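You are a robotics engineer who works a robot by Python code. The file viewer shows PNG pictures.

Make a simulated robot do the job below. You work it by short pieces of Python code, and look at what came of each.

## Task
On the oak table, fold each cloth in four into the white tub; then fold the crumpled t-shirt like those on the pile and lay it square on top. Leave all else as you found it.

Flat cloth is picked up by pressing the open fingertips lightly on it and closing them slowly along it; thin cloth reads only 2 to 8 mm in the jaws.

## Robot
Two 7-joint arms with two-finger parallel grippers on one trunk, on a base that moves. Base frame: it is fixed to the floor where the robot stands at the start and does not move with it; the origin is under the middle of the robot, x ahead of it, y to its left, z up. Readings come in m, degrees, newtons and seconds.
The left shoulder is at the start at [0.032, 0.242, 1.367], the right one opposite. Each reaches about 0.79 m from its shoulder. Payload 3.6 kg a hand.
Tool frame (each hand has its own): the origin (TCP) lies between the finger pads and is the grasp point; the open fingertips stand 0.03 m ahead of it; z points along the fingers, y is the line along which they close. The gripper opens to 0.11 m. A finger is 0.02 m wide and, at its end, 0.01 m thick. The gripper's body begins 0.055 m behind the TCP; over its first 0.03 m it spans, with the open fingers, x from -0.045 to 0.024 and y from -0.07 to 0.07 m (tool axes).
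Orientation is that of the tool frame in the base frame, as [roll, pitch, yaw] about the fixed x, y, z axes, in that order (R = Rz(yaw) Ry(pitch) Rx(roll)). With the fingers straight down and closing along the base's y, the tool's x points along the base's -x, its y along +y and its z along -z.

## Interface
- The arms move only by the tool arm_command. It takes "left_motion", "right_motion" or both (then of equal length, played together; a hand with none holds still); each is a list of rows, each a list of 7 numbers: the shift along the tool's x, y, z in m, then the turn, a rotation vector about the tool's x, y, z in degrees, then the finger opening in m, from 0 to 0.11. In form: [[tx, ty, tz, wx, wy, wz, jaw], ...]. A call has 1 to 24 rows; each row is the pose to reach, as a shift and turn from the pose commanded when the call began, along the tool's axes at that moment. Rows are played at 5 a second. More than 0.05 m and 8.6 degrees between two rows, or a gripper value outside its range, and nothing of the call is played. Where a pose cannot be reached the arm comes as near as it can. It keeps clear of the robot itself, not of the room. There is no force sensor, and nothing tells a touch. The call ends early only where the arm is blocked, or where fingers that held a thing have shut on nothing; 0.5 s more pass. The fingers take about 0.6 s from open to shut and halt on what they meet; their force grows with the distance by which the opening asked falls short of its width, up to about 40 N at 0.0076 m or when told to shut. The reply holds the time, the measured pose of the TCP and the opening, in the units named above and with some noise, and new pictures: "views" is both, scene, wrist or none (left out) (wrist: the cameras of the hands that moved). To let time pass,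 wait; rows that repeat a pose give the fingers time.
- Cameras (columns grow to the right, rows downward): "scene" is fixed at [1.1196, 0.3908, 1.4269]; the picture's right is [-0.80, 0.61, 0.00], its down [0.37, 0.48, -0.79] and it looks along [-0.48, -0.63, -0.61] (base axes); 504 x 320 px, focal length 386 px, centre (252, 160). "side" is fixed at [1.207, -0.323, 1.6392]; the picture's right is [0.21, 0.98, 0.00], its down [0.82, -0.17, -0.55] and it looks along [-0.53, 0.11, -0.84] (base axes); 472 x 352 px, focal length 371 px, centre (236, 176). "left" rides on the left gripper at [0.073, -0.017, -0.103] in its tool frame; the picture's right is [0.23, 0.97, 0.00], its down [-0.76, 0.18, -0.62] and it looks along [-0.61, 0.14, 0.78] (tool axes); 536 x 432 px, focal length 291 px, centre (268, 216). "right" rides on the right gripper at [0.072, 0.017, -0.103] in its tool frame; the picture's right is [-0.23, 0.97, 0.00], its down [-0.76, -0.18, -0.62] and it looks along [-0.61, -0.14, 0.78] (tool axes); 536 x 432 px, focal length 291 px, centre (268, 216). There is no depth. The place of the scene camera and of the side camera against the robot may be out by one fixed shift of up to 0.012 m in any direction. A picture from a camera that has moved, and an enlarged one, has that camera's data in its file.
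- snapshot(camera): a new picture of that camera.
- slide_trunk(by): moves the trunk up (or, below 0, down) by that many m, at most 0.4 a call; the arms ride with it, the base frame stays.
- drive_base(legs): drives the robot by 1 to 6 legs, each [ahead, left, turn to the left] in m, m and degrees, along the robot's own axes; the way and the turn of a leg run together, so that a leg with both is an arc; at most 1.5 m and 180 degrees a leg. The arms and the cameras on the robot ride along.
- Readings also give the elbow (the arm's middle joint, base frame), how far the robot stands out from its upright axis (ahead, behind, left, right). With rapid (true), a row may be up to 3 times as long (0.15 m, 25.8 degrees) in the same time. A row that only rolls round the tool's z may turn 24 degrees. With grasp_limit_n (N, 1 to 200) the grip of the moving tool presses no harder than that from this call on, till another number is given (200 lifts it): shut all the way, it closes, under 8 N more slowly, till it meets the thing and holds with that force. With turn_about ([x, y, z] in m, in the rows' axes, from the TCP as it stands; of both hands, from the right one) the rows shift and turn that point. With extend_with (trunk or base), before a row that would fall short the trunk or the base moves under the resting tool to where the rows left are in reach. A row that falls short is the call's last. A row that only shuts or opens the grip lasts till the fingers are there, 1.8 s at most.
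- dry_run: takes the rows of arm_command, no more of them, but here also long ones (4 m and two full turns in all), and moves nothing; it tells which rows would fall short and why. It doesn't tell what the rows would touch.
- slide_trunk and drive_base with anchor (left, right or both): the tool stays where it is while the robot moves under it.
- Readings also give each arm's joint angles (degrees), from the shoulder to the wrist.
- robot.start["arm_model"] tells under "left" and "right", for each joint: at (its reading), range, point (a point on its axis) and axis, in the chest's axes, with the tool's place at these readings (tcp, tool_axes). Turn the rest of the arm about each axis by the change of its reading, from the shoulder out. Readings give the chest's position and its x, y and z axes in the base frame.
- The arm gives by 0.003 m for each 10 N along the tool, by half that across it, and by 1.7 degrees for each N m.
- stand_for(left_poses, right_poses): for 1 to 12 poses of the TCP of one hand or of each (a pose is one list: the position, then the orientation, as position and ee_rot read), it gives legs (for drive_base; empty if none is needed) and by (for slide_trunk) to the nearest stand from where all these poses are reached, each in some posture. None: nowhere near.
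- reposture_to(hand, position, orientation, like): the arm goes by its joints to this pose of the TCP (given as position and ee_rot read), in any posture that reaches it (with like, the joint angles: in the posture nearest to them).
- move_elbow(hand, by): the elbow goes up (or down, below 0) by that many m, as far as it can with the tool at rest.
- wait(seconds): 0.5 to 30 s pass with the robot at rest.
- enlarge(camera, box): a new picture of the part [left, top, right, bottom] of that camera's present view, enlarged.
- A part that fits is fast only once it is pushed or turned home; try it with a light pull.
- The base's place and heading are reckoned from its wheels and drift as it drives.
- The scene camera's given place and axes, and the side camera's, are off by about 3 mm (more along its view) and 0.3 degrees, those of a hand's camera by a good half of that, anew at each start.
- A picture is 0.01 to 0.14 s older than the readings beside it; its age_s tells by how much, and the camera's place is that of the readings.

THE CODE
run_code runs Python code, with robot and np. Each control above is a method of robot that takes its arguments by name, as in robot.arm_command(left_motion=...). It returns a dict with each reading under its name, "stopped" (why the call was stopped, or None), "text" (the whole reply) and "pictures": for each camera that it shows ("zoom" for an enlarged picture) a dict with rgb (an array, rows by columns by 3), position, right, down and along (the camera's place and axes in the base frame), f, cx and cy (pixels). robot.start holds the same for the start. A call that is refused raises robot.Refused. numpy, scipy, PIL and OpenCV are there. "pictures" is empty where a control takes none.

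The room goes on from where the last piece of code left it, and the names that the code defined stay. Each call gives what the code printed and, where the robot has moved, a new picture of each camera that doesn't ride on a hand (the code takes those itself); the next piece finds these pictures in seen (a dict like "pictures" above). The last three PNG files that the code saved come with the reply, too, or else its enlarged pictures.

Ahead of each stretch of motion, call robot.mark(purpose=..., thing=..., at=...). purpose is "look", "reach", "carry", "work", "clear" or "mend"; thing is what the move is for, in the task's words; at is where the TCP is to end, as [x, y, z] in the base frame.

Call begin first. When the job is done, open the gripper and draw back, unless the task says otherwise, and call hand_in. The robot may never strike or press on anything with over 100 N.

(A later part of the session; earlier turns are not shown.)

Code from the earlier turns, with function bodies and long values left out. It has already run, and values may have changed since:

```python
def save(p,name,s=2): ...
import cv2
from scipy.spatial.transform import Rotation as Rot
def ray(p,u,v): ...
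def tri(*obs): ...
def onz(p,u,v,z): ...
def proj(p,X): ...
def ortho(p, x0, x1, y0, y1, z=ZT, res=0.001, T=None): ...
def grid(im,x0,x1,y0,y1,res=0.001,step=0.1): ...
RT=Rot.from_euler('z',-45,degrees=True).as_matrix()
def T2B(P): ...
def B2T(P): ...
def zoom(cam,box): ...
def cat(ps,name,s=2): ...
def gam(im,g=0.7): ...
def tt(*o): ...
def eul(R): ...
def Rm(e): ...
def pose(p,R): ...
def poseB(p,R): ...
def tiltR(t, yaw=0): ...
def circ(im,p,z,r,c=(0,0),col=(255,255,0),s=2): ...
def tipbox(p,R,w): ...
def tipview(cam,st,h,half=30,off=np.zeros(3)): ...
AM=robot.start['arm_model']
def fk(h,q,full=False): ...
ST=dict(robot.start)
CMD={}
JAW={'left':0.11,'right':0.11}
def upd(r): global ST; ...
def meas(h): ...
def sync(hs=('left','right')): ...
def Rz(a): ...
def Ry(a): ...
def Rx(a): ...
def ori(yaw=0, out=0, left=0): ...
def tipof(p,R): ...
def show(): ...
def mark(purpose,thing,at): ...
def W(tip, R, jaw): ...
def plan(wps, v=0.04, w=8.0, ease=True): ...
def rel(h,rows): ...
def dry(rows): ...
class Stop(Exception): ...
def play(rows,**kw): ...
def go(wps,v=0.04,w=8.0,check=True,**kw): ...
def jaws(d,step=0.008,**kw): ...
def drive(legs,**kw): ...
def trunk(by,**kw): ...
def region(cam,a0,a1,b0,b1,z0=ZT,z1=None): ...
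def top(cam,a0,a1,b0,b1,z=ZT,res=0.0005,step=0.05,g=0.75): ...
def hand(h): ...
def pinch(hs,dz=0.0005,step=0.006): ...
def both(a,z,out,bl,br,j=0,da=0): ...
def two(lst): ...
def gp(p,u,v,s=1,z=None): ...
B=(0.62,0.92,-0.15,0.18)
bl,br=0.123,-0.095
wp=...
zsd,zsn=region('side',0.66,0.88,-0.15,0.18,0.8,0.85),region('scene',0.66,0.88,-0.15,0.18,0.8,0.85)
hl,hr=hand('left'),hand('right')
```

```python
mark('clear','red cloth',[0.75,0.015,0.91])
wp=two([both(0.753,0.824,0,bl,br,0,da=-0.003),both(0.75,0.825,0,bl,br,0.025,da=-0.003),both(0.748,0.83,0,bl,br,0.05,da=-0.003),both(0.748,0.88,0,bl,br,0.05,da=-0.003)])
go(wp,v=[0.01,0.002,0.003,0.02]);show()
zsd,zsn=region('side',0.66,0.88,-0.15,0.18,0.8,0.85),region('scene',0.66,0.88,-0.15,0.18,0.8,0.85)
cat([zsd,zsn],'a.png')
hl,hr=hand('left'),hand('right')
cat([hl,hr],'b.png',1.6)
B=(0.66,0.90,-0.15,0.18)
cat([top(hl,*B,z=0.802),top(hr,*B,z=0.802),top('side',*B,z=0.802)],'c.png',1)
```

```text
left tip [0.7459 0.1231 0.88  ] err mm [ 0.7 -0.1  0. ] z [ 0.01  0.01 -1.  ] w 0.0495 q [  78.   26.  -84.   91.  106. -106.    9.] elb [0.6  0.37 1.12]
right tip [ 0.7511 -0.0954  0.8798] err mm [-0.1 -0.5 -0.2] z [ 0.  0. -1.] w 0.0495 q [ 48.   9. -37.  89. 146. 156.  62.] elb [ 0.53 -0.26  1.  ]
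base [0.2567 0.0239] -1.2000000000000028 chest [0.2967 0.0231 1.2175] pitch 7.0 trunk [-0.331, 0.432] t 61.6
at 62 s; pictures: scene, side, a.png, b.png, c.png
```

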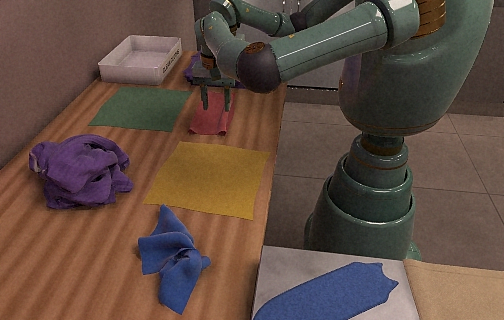

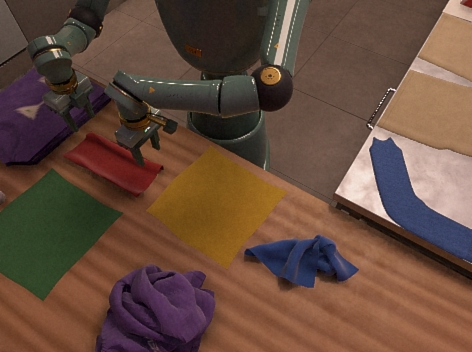

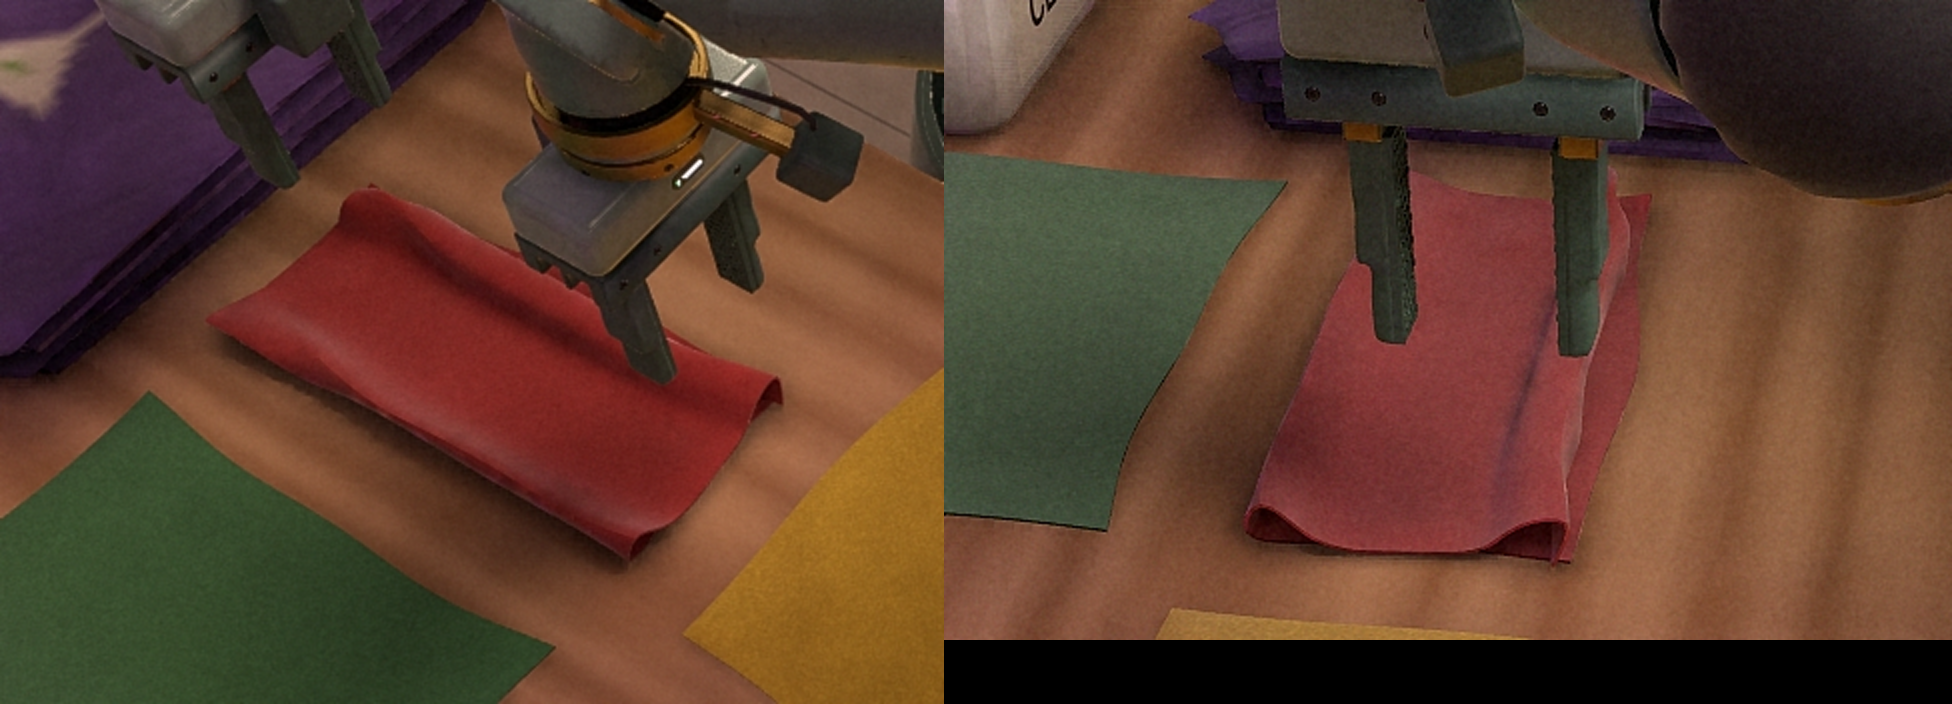

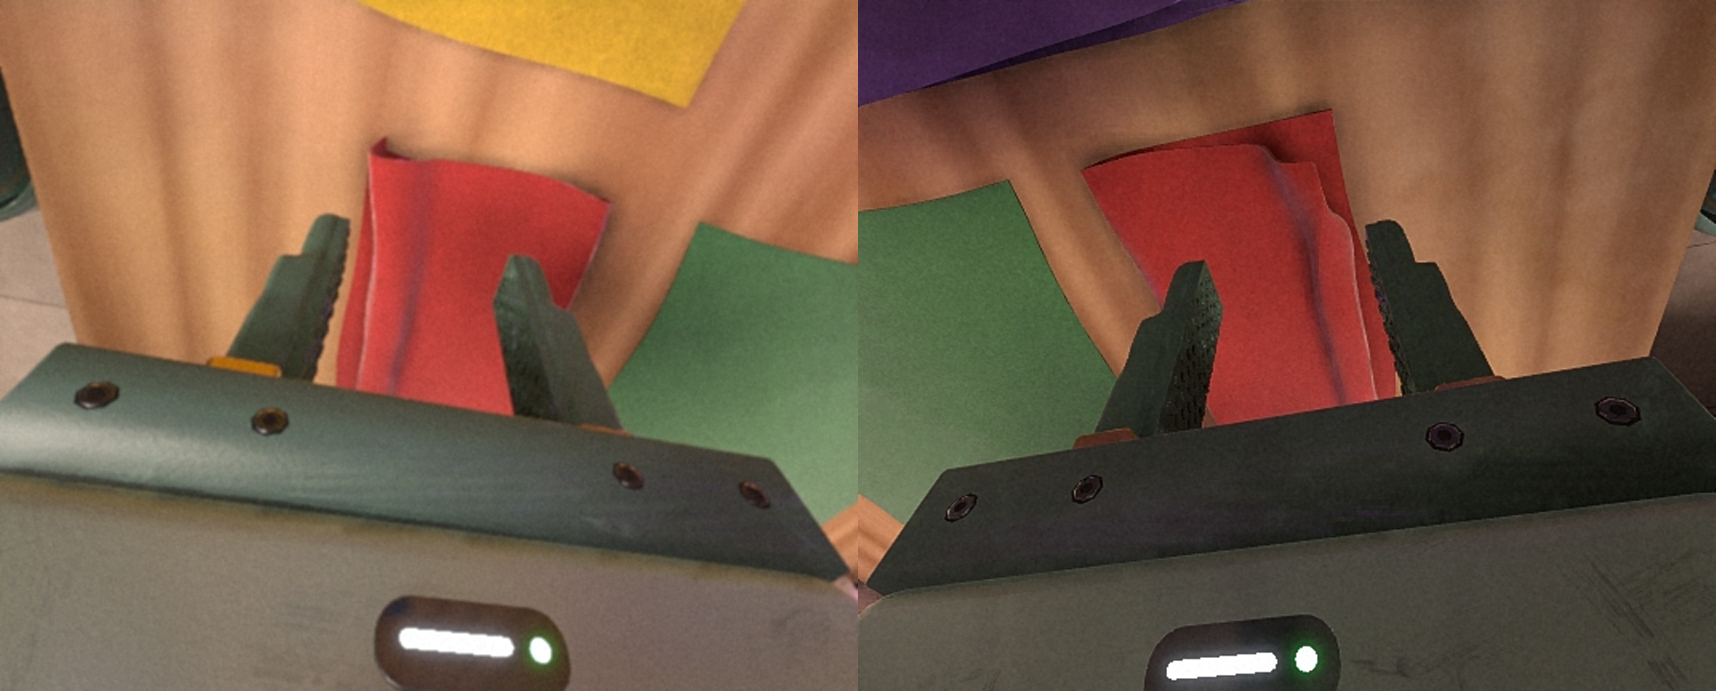

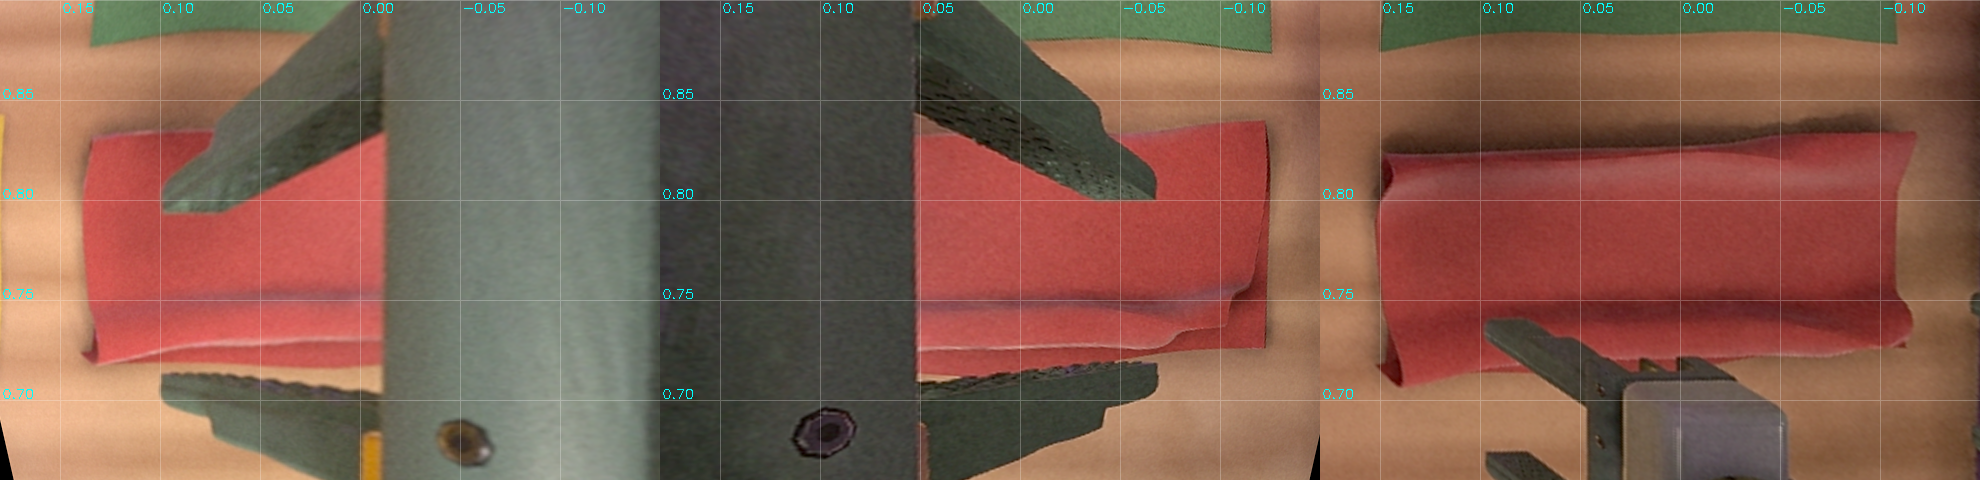

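```python
def chest_model(a,b,down,yaw=0):
    pit=2+33.3*down
    Rc=Rz(yaw)@Ry(pit);return np.array([a,b,1.3672-down])+Rz(yaw)@np.array([0.33*np.sin(np.radians(pit)),0,0]),Rc
def chest_now(): return B2T(ST['chest position']),RT.T@np.array(ST['chest axes']).T
def fkq(h,q):
    m=AMn[h];R=np.eye(3);t=np.zeros(3);ax=[];pts=[]
    for i in range(7):
        pt=m['pt'][i];k=m['ax'][i];ax.append(R@k);pts.append(R@pt+t)
        th=np.radians(q[i]-m['at'][i]);K=m['K'][i];Ri=np.eye(3)+np.sin(th)*K+(1-np.cos(th))*K@K
        t=t+R@(pt-Ri@pt);R=R@Ri
    return R@m['tcp']+t,R@m['R'],np.array(ax),np.array(pts)
AMn={}
for h in AM:
    ax=np.array(AM[h]['axis']);ax/=np.linalg.norm(ax,axis=1)[:,None]
    AMn[h]=dict(pt=np.array(AM[h]['point']),ax=ax,at=np.array(AM[h]['at']),tcp=np.array(AM[h]['tcp']),R=np.array(AM[h]['tool_axes']).T,lim=np.array(AM[h]['range']),K=[np.array([[0,-k[2],k[1]],[k[2],0,-k[0]],[-k[1],k[0],0]]) for k in ax])
def ik(h,p,R,q0,ch,it=60):
    c,Rc=ch;pc=Rc.T@(p-c);Rr=Rc.T@R;q=np.array(q0,float);lim=AMn[h]['lim']
    for _ in range(it):
        x,Rx_,ax,pts=fkq(h,q)
        e=np.r_[pc-x,0.3*Rot.from_matrix(Rr@Rx_.T).as_rotvec()]
        if np.linalg.norm(e)<2e-4: break
        J=np.vstack([np.cross(ax,x-pts).T,0.3*ax.T])
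        act=np.ones(7)
        for _2 in range(3):
            Ja=J*act;dq=np.degrees(Ja.T@np.linalg.solve(Ja@Ja.T+1e-4*np.eye(6),e))
            bad=((q+dq<lim[:,0])&(q<=lim[:,0]+1e-6))|((q+dq>lim[:,1])&(q>=lim[:,1]-1e-6))
            if not bad.any(): break
            act[bad]=0
        dq*=min(1,20/np.abs(dq).max());q=np.clip(q+dq,lim[:,0],lim[:,1])
    return q,np.linalg.norm(e),Rc@pts[3]+c
def track(h,wps,q0,ch):
    q=q0
    for p,R,j in wps:
        q,e,el=ik(h,p,R,q,ch);print('  ',np.round(tipof(p,R),3),np.round(q),'err %.3f'%e,'elb',np.round(el,2))
seq=[W([0.78,0.10,0.80],ori(0,20),0),W([0.80,0.05,1.04],ori(0,20),0),W([1.085,-0.25,1.10],ori(0,20),0),W([1.085,-0.27,1.03],ori(0,20),0),W([1.085,-0.41,0.90],ori(0,20),0),W([1.085,-0.31,0.82],ori(0,20),0)]
for q0 in ([60,25,-80,90,95,-105,90],[45,5,-35,90,145,150,150]):
    for a,b,d in ((0.36,-0.05,0.28),):
        print(q0,a,b,d);track('right',seq,q0,chest_model(a,b,d))
```

```text
[60, 25, -80, 90, 95, -105, 90] 0.36 -0.05 0.28
   [0.78 0.1  0.8 ] [  81.  -14.  -87.   87.   93. -124.  139.] err 0.000 elb [ 0.72 -0.19  0.98]
   [0.8  0.05 1.04] [ 113.   -7.  -71.   88.  136. -141.  147.] err 0.000 elb [ 0.74 -0.22  1.16]
   [ 1.085 -0.25   1.1  ] [ 115.   -1.  -22.   18.   64. -123.   50.] err 0.009 elb [ 0.73 -0.26  1.21]
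   [ 1.085 -0.27   1.03 ] [  99.    4.  -19.   38.   67. -130.   56.] err 0.000 elb [ 0.76 -0.3   1.1 ]
   [ 1.085 -0.41   0.9  ] [  83.   19.  -18.   44.   64. -114.   36.] err 0.000 elb [ 0.74 -0.39  1.02]
   [ 1.085 -0.31   0.82 ] [  74.   12.  -23.   50.   58. -106.   43.] err 0.000 elb [ 0.73 -0.34  0.96]
[45, 5, -35, 90, 145, 150, 150] 0.36 -0.05 0.28
   [0.78 0.1  0.8 ] [ 48. -23. -59.  89. 113. 160. 172.] err 0.009 elb [ 0.62 -0.15  0.87]
   [0.8  0.05 1.04] [101. -18. -54.  71. 161. 164. 172.] err 0.072 elb [ 0.73 -0.17  1.1 ]
   [ 1.085 -0.25   1.1  ] [114.  -3.  -8.  18. 144. 125. 142.] err 0.009 elb [ 0.73 -0.27  1.21]
   [ 1.085 -0.27   1.03 ] [ 99.   1. -10.  38. 142. 132. 137.] err 0.000 elb [ 0.76 -0.29  1.1 ]
   [ 1.085 -0.41   0.9  ] [ 82.  12.   1.  44. 147. 117. 131.] err 0.000 elb [ 0.74 -0.36  1.01]
   [ 1.085 -0.31   0.82 ] [ 72.   2.   1.  50. 145. 110. 143.] err 0.000 elb [ 0.73 -0.3   0.95]
at 62 s; pictures: none, as the robot has not moved
```

```python
mark('reach','red cloth',[0.765,0.10,0.93])
go({'left':[W([0.70,0.36,1.04],ori(-70,15),0.044)],'right':[W([0.75,-0.10,0.95],ori(70,10),0.044)]})
def reposture(h,wp,like):
    p,R,_=wp
    r=upd(robot.reposture_to(hand=h,position=[float(v) for v in T2B(p)],orientation=[float(v) for v in eul(RT@R)],like=[float(v) for v in like]))
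    sync([h])
    if r['stopped']: print(r['text'])
tgt=W([0.775,0.10,0.91],ori(0,20),0.044)
q,e,el=ik('right',tgt[0],tgt[1],[70,5,-75,80,100,-115,120],chest_now());print(q,e,el)
reposture('right',tgt,q);show()
hr=hand('right')
B=(0.66,0.90,-0.15,0.2)
cat([cv2.resize(hr['rgb'],None,fx=1.3,fy=1.3),top(hr,*B,z=0.802)],'c.png',1)
```

```text
[  73.1804   -4.889   -77.6604   74.7285   79.9129 -110.7827  108.9228] 2.145445596367323e-06 [ 0.5967 -0.1698  1.0967]
left tip [0.7006 0.3588 1.0402] err mm [ 0.5 -1.4  0.2] z [ 0.26  0.01 -0.97] w 0.0436 q [  90.   75.  -74.  123.  116. -108.   13.] elb [0.44 0.56 1.21]
right tip [0.7758 0.1005 0.9094] err mm [0. 0. 0.] z [ 0.34  0.   -0.94] w 0.0436 q [  73.   -5.  -77.   75.   80. -111.  109.] elb [ 0.6  -0.17  1.1 ]
base [0.2567 0.0239] -1.2000000000000028 chest [0.2969 0.0233 1.2171] pitch 7.0 trunk [-0.331, 0.432] t 69.3
at 69 s; pictures: scene, side, c.png
```

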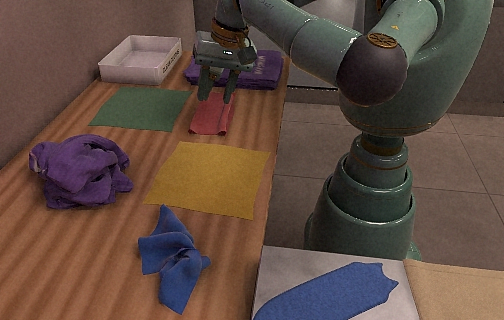

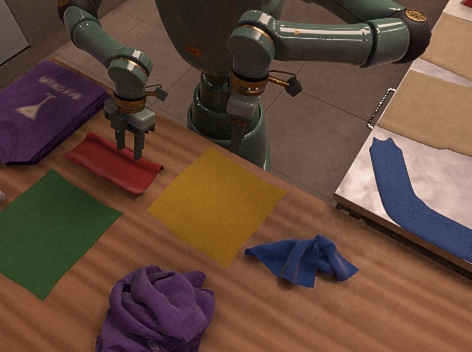

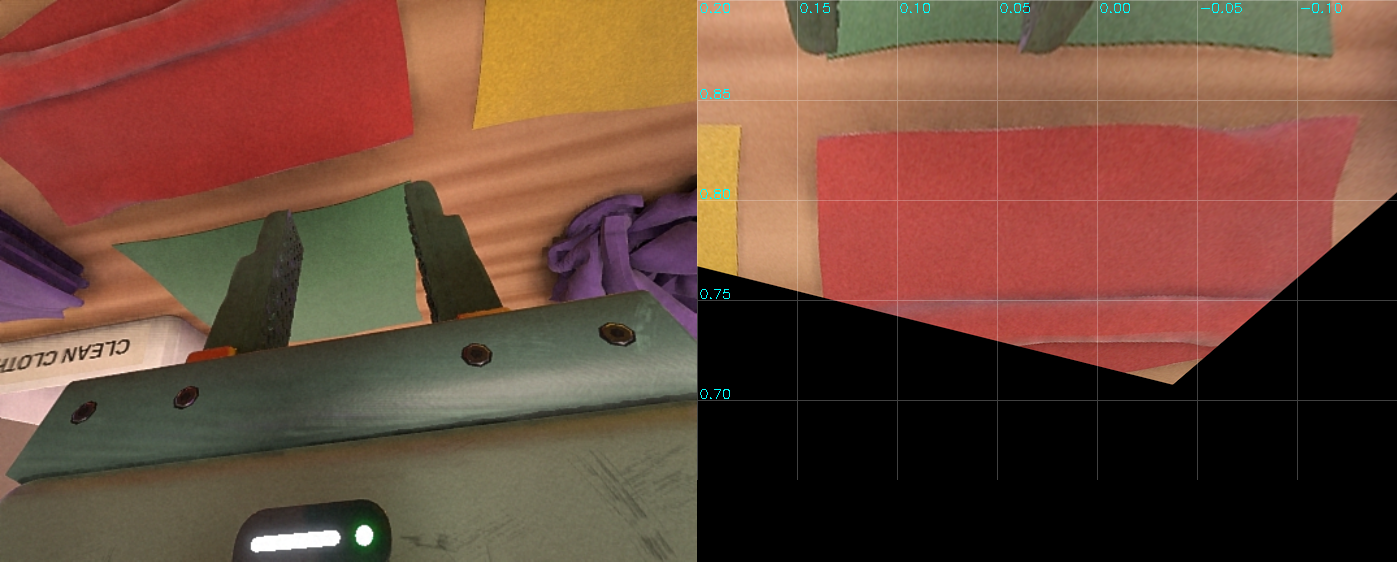

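```python
mark('reach','red cloth',[0.772,0.103,0.83])
R2=ori(0,20);P=np.array([0.781,0.103])
go({'right':[W([*P,0.825],R2,0.044),W([*P,0.8025],R2,0.044)]},v=[0.03,0.008]);show()
mark('work','red cloth',[0.772,0.08,0.90])
pinch(['right']);show()
z0=zoom('right',[150,60,390,255])
go({'right':[W([P[0],P[1]-0.02,0.88],R2,0)]},v=0.016);show()
cat([z0,hand('right')],'b.png',1.6)
cat([region('side',0.66,0.88,-0.15,0.18,0.8,0.9),region('scene',0.66,0.88,-0.15,0.18,0.8,0.9)],'a.png')
```

```text
left tip [0.7004 0.3587 1.0404] err mm [ 0.3 -1.5  0.4] z [ 0.26  0.01 -0.97] w 0.0436 q [  90.   75.  -74.  123.  116. -108.   13.] elb [0.44 0.56 1.21]
right tip [0.78   0.1026 0.803 ] err mm [-1.  -0.3  0.5] z [ 0.34 -0.   -0.94] w 0.0436 q [ 64.  -8. -82.  60.  65. -92.  98.] elb [ 0.57 -0.15  1.05]
base [0.2567 0.0239] -1.2000000000000028 chest [0.2967 0.0232 1.2171] pitch 7.0 trunk [-0.331, 0.432] t 71.0
left tip [0.7004 0.3588 1.0403] err mm [ 0.4 -1.4  0.3] z [ 0.26  0.01 -0.97] w 0.0436 q [  90.   75.  -74.  123.  116. -108.   13.] elb [0.44 0.56 1.21]
right tip [0.7804 0.1027 0.8034] err mm [-0.4 -0.3  0.4] z [ 0.34  0.   -0.94] w 0.0 q [ 64.  -8. -82.  60.  65. -92.  97.] elb [ 0.57 -0.15  1.05]
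base [0.2567 0.0239] -1.2000000000000028 chest [0.2968 0.0233 1.2171] pitch 7.0 trunk [-0.331, 0.432] t 78.9
left tip [0.6999 0.3593 1.0406] err mm [-0.1 -0.9  0.6] z [ 0.26  0.01 -0.97] w 0.0436 q [  90.   75.  -74.  123.  116. -108.   13.] elb [0.44 0.56 1.21]
right tip [0.7801 0.0822 0.881 ] err mm [-0.8 -0.8  1. ] z [ 0.34 -0.   -0.94] w 0.0 q [  70.   -2.  -78.   75.   76. -107.  106.] elb [ 0.59 -0.18  1.08]
base [0.2567 0.0239] -1.2000000000000028 chest [0.2968 0.0231 1.2169] pitch 7.0 trunk [-0.331, 0.432] t 80.3
at 80 s; pictures: scene, side, b.png, a.png
```

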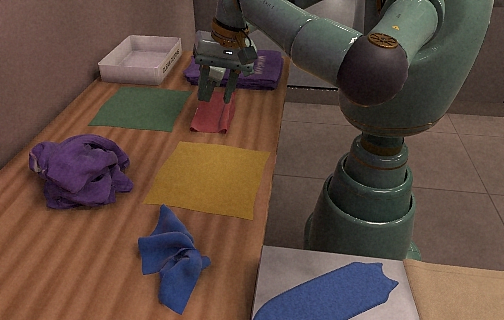

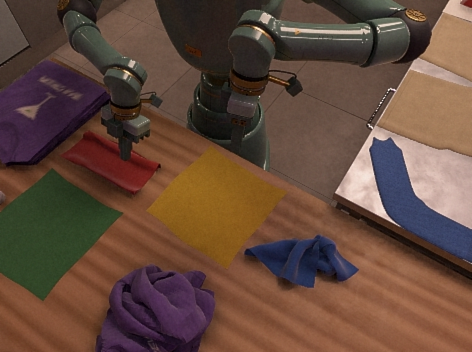

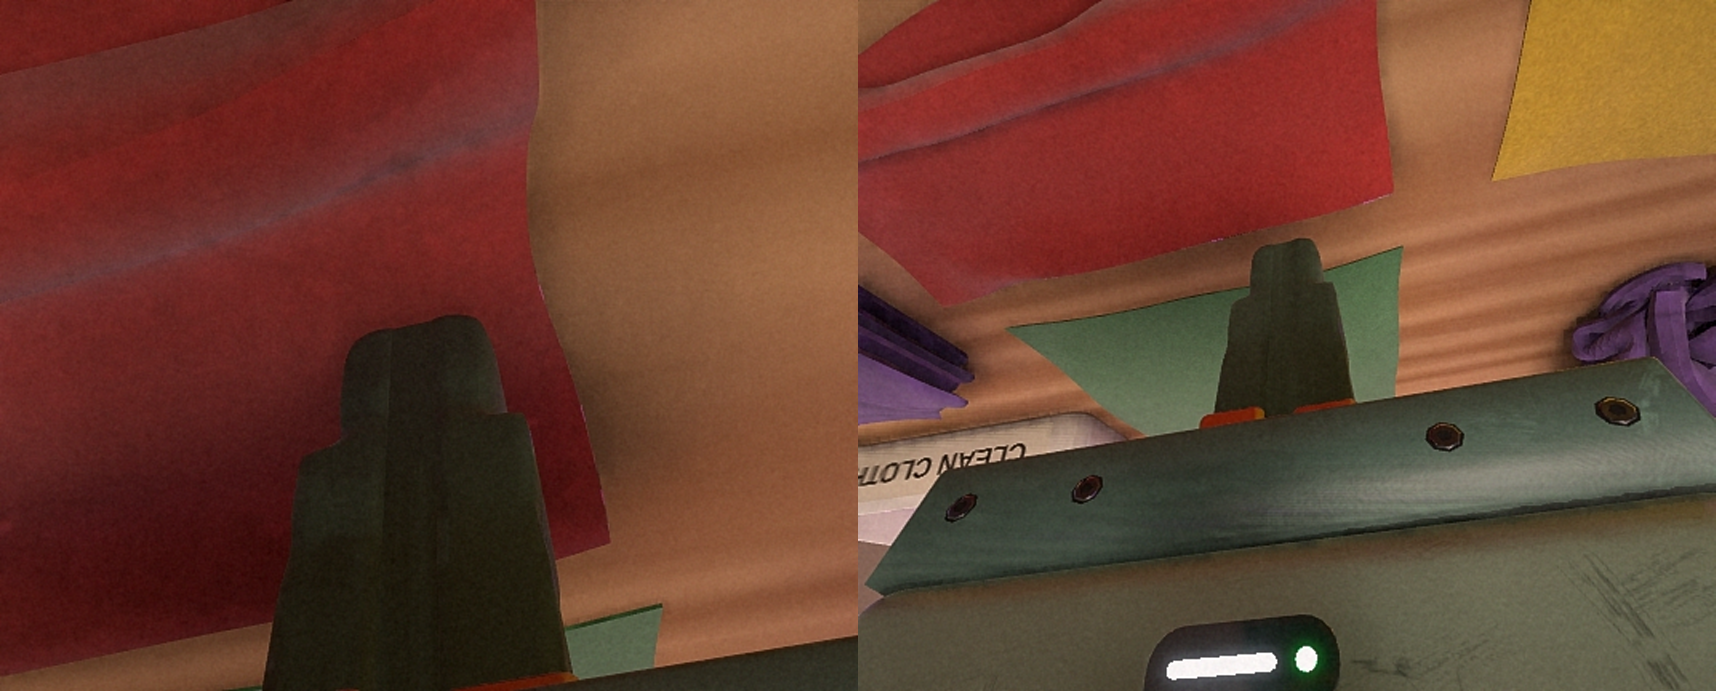

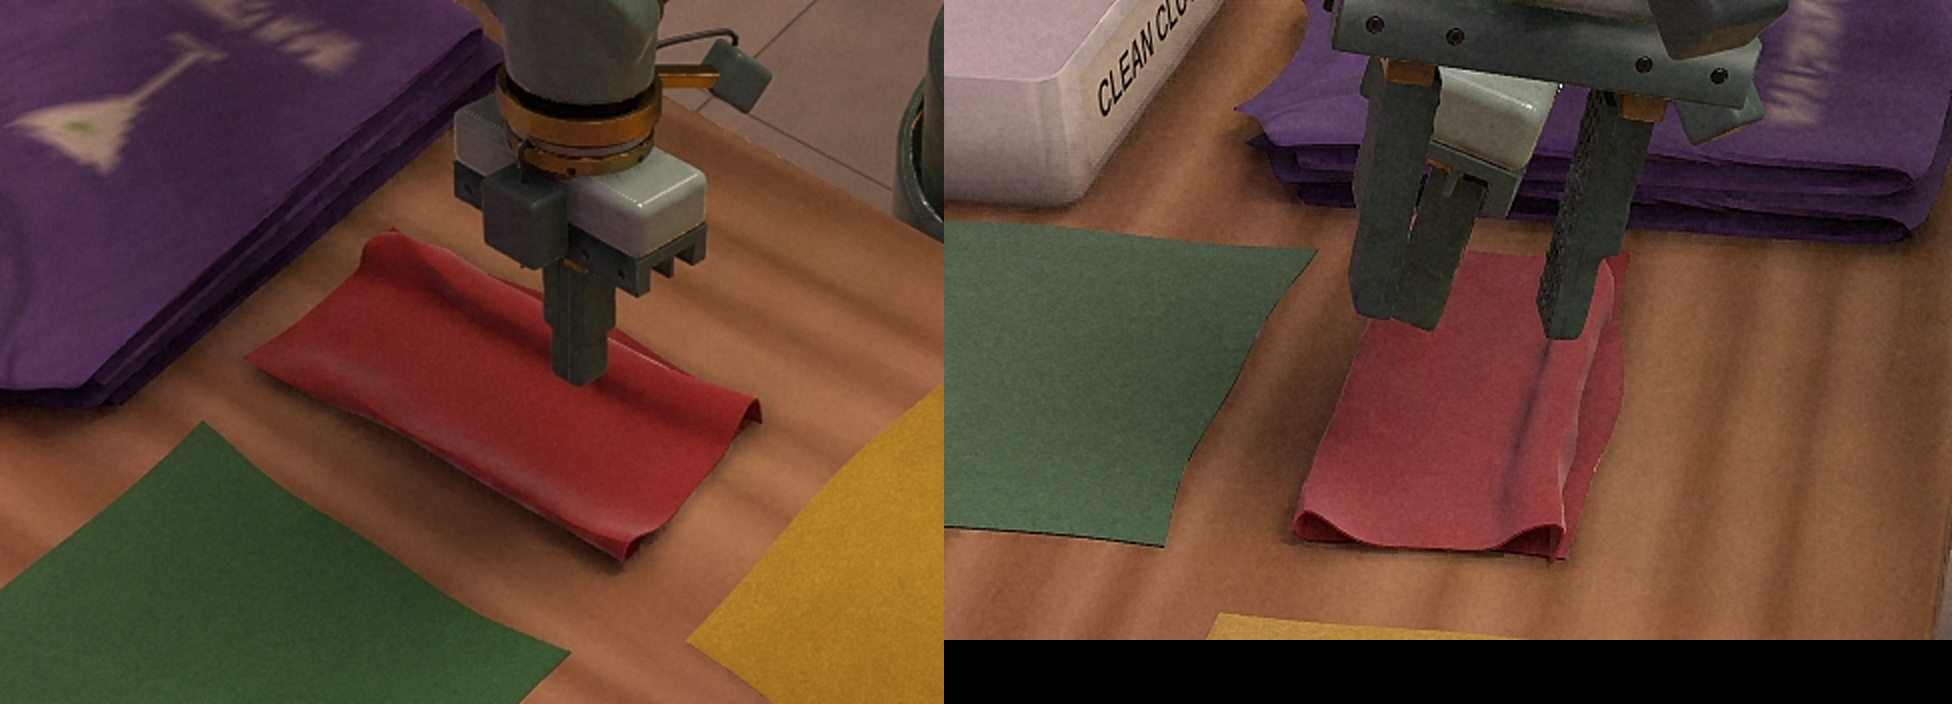

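```python
hr=hand('right')
e1=gp(hr,(1393-858),190,1.6,0.805);e2=gp(hr,(1380-858),40,1.6,0.802);print(e1,e2)
def err(h): return meas(h)[0]-CMD[h][0]
def press(hs,want=0.0022,base=None):
    for i in range(3):
        d={h:want-(err(h)[2]-(base[h] if base else 0)) for h in hs}
        d={h:min(v,0.003) for h,v in d.items() if v>0.0007}
        if not d: break
        play({h:[(CMD[h][0]-np.array([0,0,v]),CMD[h][1],JAW[h])] for h,v in d.items()})
    print('press',{h:(round(tipof(*CMD[h])[2],4),round(1000*err(h)[2],1)) for h in hs})
mark('mend','red cloth',[0.772,0.095,0.83])
P=np.array([0.781,e2[1]-0.038])
go({'right':[W([*P,0.82],R2,0.05),W([*P,0.7995],R2,0.05)]},v=[0.015,0.008])
press(['right'],0.003)
pinch(['right'],dz=0.0,step=0.0085);show()
z0=zoom('right',[150,60,390,255])
cat([z0,region('scene',0.66,0.88,-0.15,0.18,0.8,0.9)],'b.png',1.6)
```

```text
[0.8259 0.1296 0.805 ] [0.7585 0.127  0.802 ]
press {'right': (np.float64(0.7995), np.float64(2.7))}
left tip [0.6995 0.3593 1.0408] err mm [-0.5 -0.9  0.8] z [ 0.26  0.01 -0.97] w 0.0436 q [  90.   75.  -74.  123.  116. -108.   13.] elb [0.44 0.56 1.21]
right tip [0.7801 0.0897 0.8021] err mm [-0.9  0.6  2.6] z [ 0.34  0.   -0.94] w 0.0089 q [ 64.  -6. -82.  64.  64. -93.  98.] elb [ 0.57 -0.16  1.05]
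base [0.2567 0.0239] -1.2000000000000028 chest [0.2963 0.0231 1.2169] pitch 7.0 trunk [-0.331, 0.432] t 85.0
at 85 s; pictures: scene, side, b.png
```

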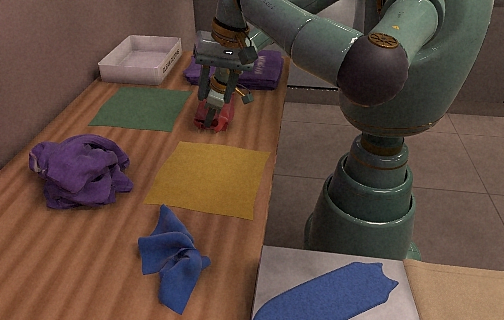

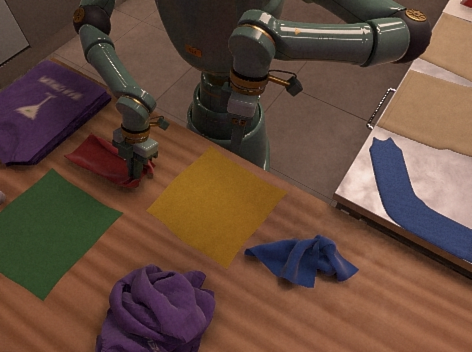

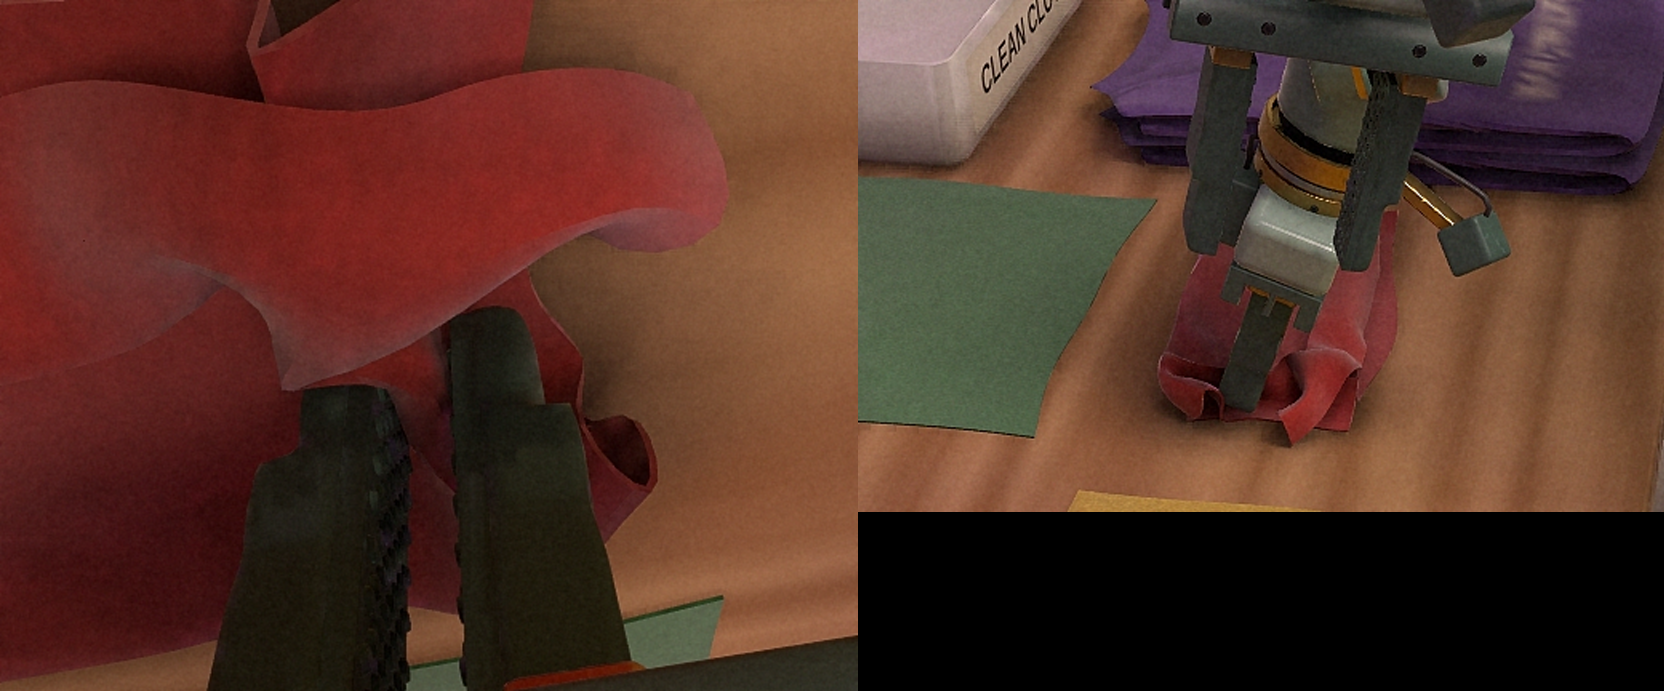

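```python
mark('carry','red cloth',[0.80,-0.05,1.13])
go({'right':[W([0.781,0.06,0.89],R2,0),W([0.785,0.0,0.99],R2,0),W([0.80,-0.05,1.10],R2,0)]},v=0.03);show()
cat([region('side',0.7,0.9,-0.15,0.05,0.85,1.12),region('scene',0.7,0.9,-0.15,0.05,0.85,1.12)],'a.png')
cat([hand('right'),hand('left')],'b.png',1.6)
```

```text
left tip [0.7    0.3592 1.0405] err mm [-0.  -1.   0.5] z [ 0.26  0.01 -0.97] w 0.0436 q [  90.   75.  -74.  123.  116. -108.   13.] elb [0.44 0.56 1.21]
right tip [ 0.7993 -0.0506  1.1003] err mm [-0.7 -0.5  0.3] z [ 0.34 -0.   -0.94] w 0.0083 q [  94.   18.  -68.   93.  115. -131.  114.] elb [ 0.61 -0.3   1.21]
base [0.2567 0.0239] -1.2000000000000028 chest [0.2969 0.0231 1.2169] pitch 7.0 trunk [-0.331, 0.432] t 88.1
at 90 s; pictures: scene, side, a.png, b.png
```

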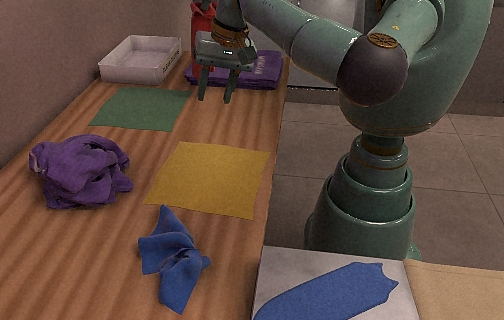

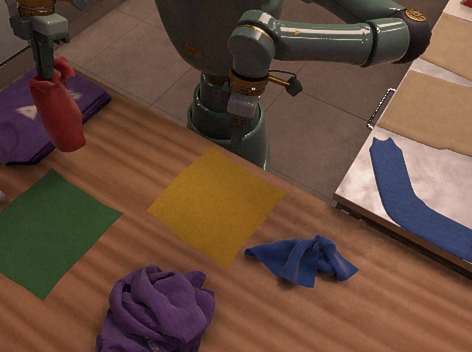

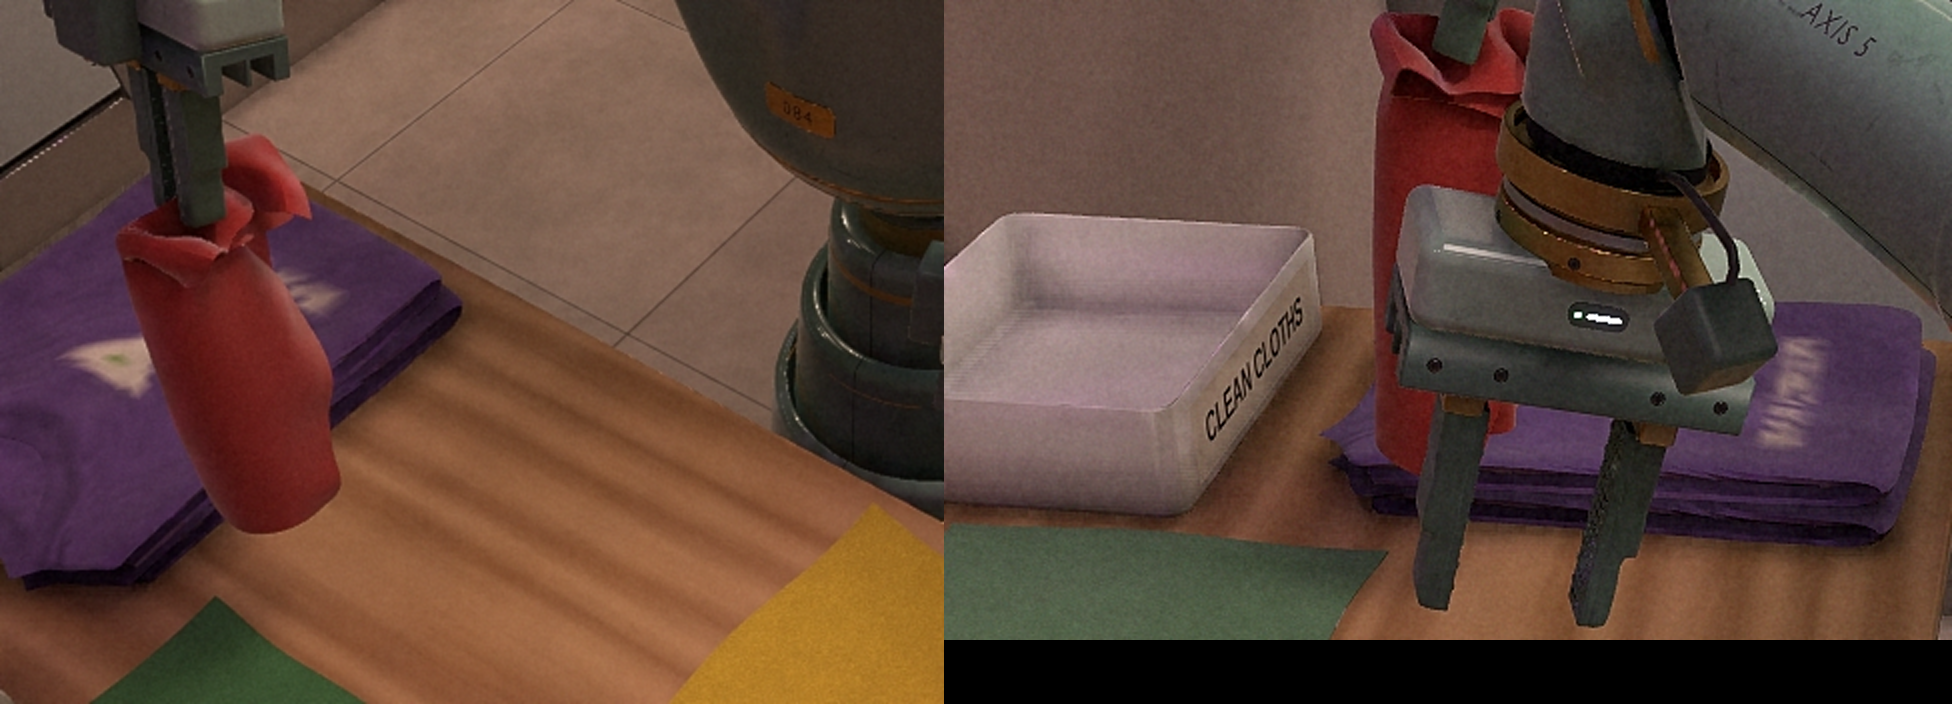

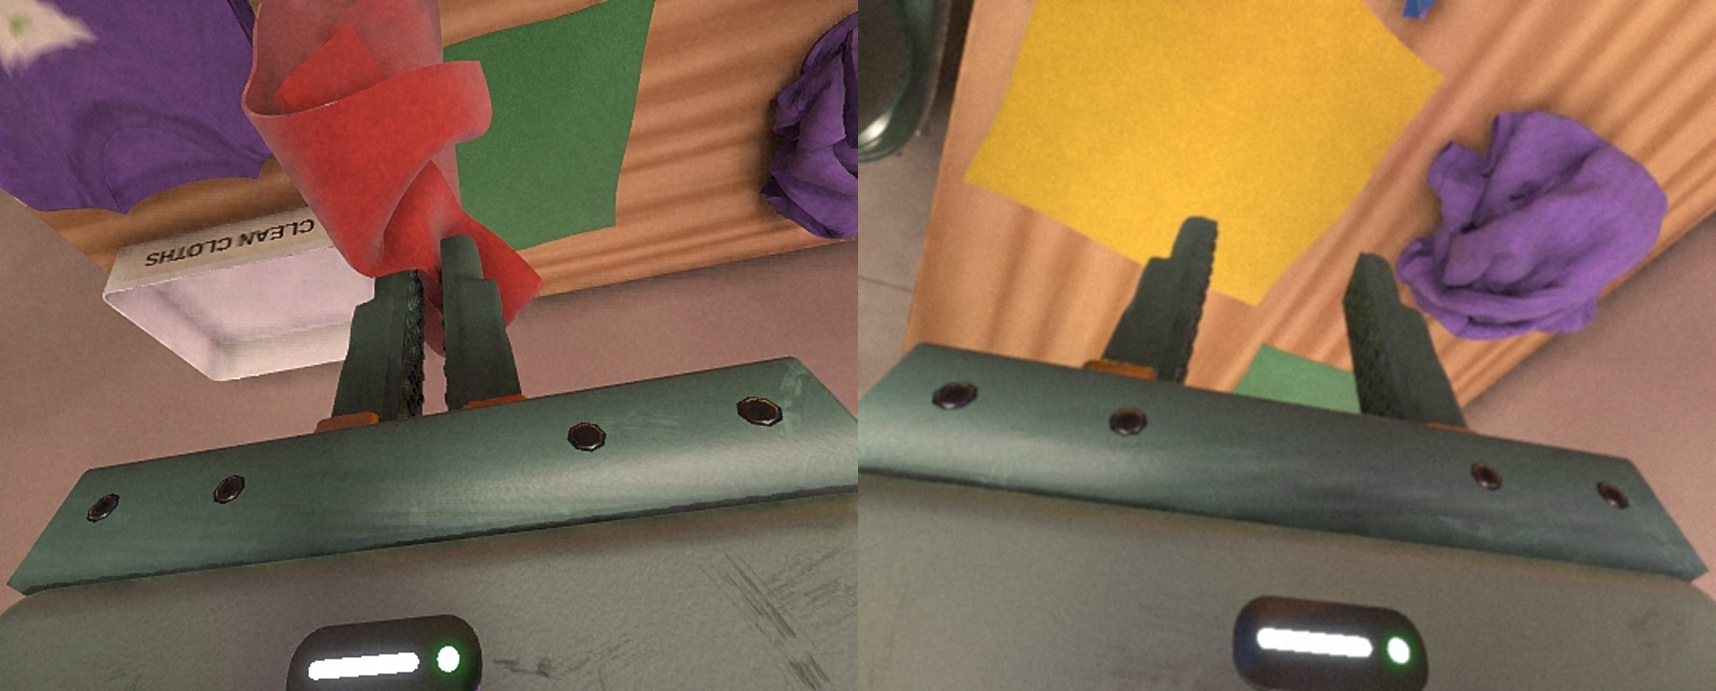

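```python
mark('work','red cloth',[0.77,-0.05,0.93])
go({'right':[W([0.78,0.09,1.05],R2,0),W([0.78,0.085,1.02],R2,0),W([0.78,0.05,0.995],R2,0),W([0.78,0.0,0.955],R2,0),W([0.78,-0.055,0.90],R2,0)]},v=[0.035,0.02,0.02,0.02,0.02]);show()
cat([region('side',0.68,0.88,-0.10,0.15,0.8,0.93),region('scene',0.68,0.88,-0.10,0.15,0.8,0.93)],'a.png')
cat([hand('right'),hand('left')],'b.png',1.6)
```

```text
left tip [0.7    0.3594 1.0406] err mm [-0.  -0.9  0.6] z [ 0.26  0.01 -0.97] w 0.0436 q [  90.   75.  -74.  123.  116. -108.   13.] elb [0.44 0.56 1.21]
right tip [ 0.7792 -0.055   0.9003] err mm [-0.8 -0.1  0.3] z [ 0.34  0.   -0.94] w 0.0083 q [  70.   22.  -75.   98.   82. -109.  104.] elb [ 0.58 -0.32  1.08]
base [0.2567 0.0239] -1.2000000000000028 chest [0.2969 0.0231 1.217 ] pitch 7.0 trunk [-0.331, 0.432] t 94.0
at 94 s; pictures: scene, side, a.png, b.png
```

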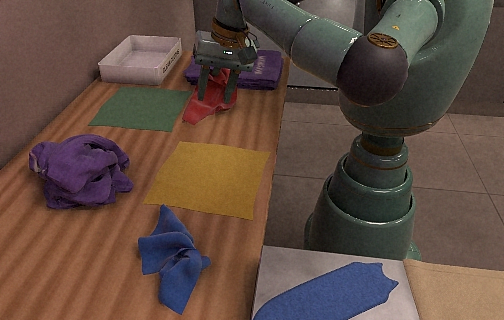

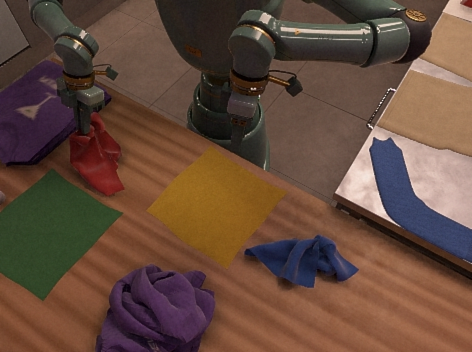

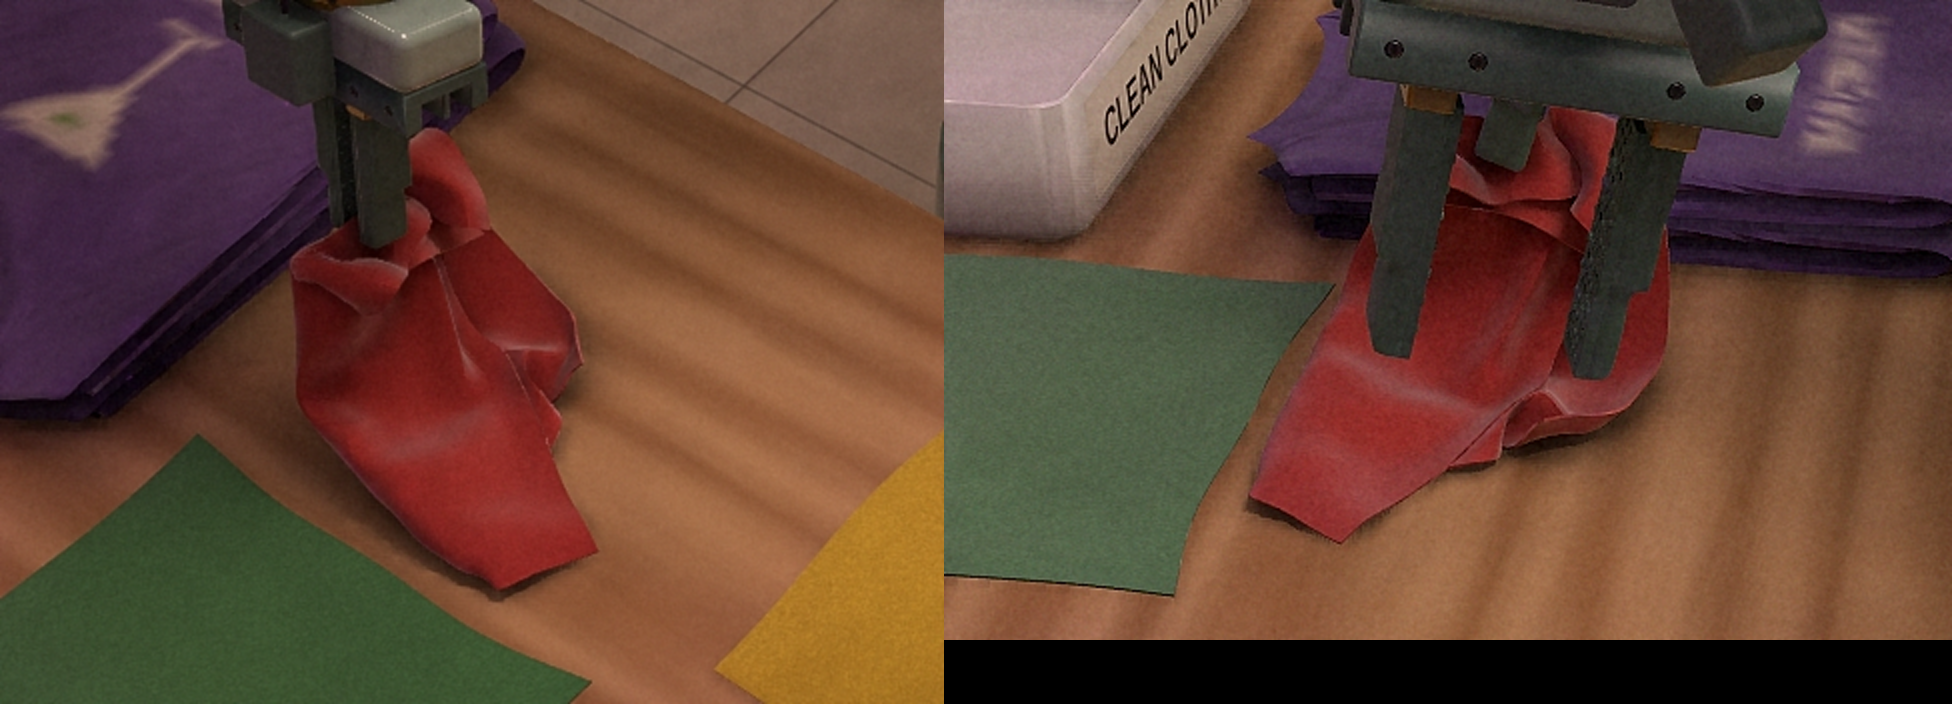

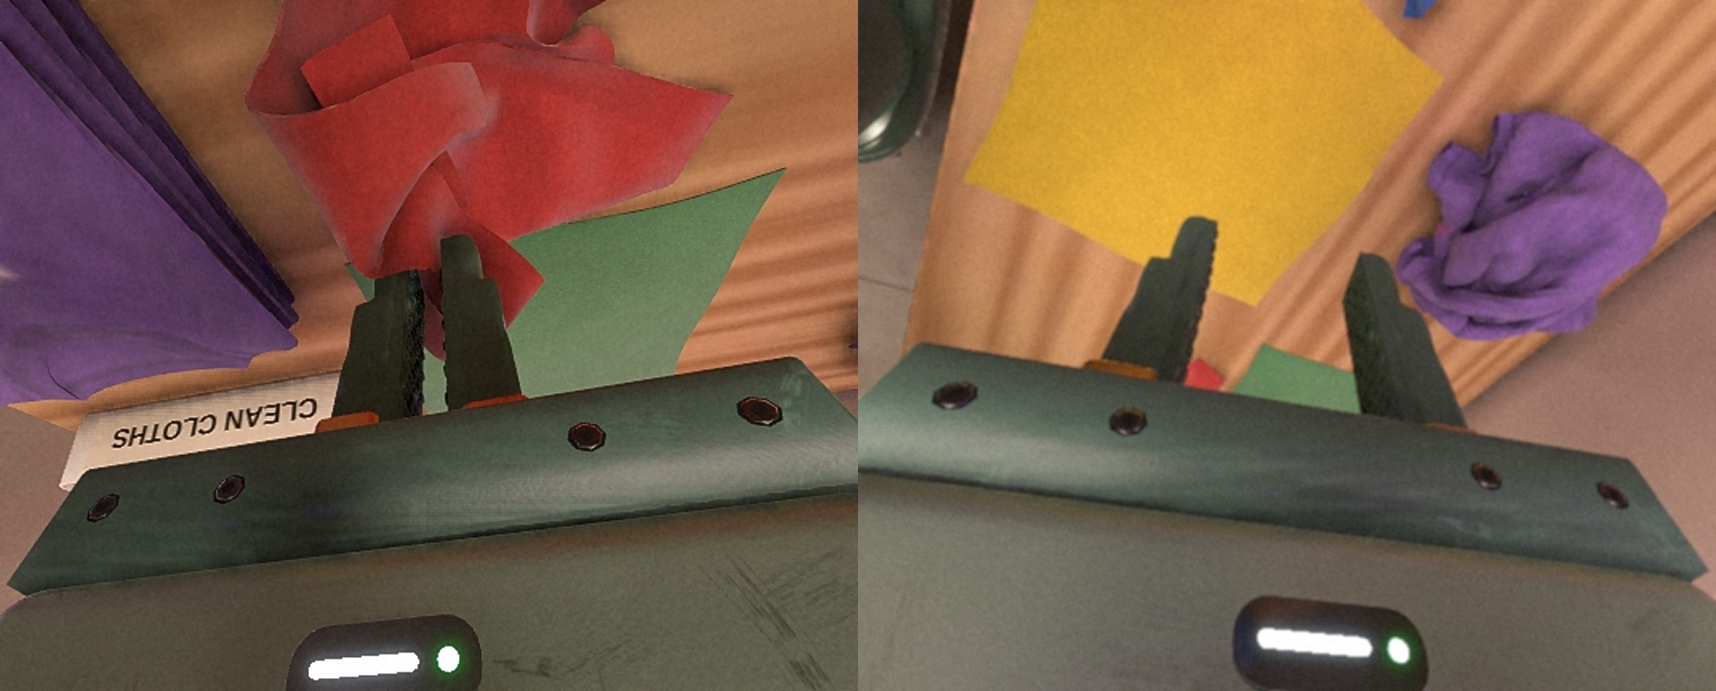

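```python
mark('mend','red cloth',[0.77,0.13,0.835])
go({'right':[W([0.76,-0.05,0.98],R2,0),W([0.76,-0.10,1.045],R2,0),W([0.76,-0.095,1.02],R2,0),W([0.76,-0.05,0.985],R2,0),W([0.76,0.01,0.93],R2,0),W([0.76,0.075,0.86],R2,0),W([0.76,0.115,0.82],R2,0),W([0.76,0.125,0.807],R2,0)]},v=[0.035,0.03,0.02,0.025,0.025,0.025,0.02,0.01]);show()
cat([region('side',0.66,0.88,-0.15,0.18,0.8,0.88),region('scene',0.66,0.88,-0.15,0.18,0.8,0.88)],'a.png')
cat([hand('right'),hand('left')],'b.png',1.6)
```

```text
left tip [0.6999 0.3595 1.0406] err mm [-0.2 -0.7  0.6] z [ 0.26  0.01 -0.97] w 0.0436 q [  90.   75.  -74.  123.  116. -108.   13.] elb [0.44 0.56 1.21]
right tip [0.759  0.1251 0.8071] err mm [-1.   0.1  0.1] z [ 0.34  0.   -0.94] w 0.0083 q [ 65. -11. -85.  62.  66. -94. 102.] elb [ 0.57 -0.14  1.06]
base [0.2567 0.0239] -1.2000000000000028 chest [0.2968 0.0234 1.2169] pitch 7.0 trunk [-0.331, 0.432] t 99.3
at 100 s; pictures: scene, side, a.png, b.png
```

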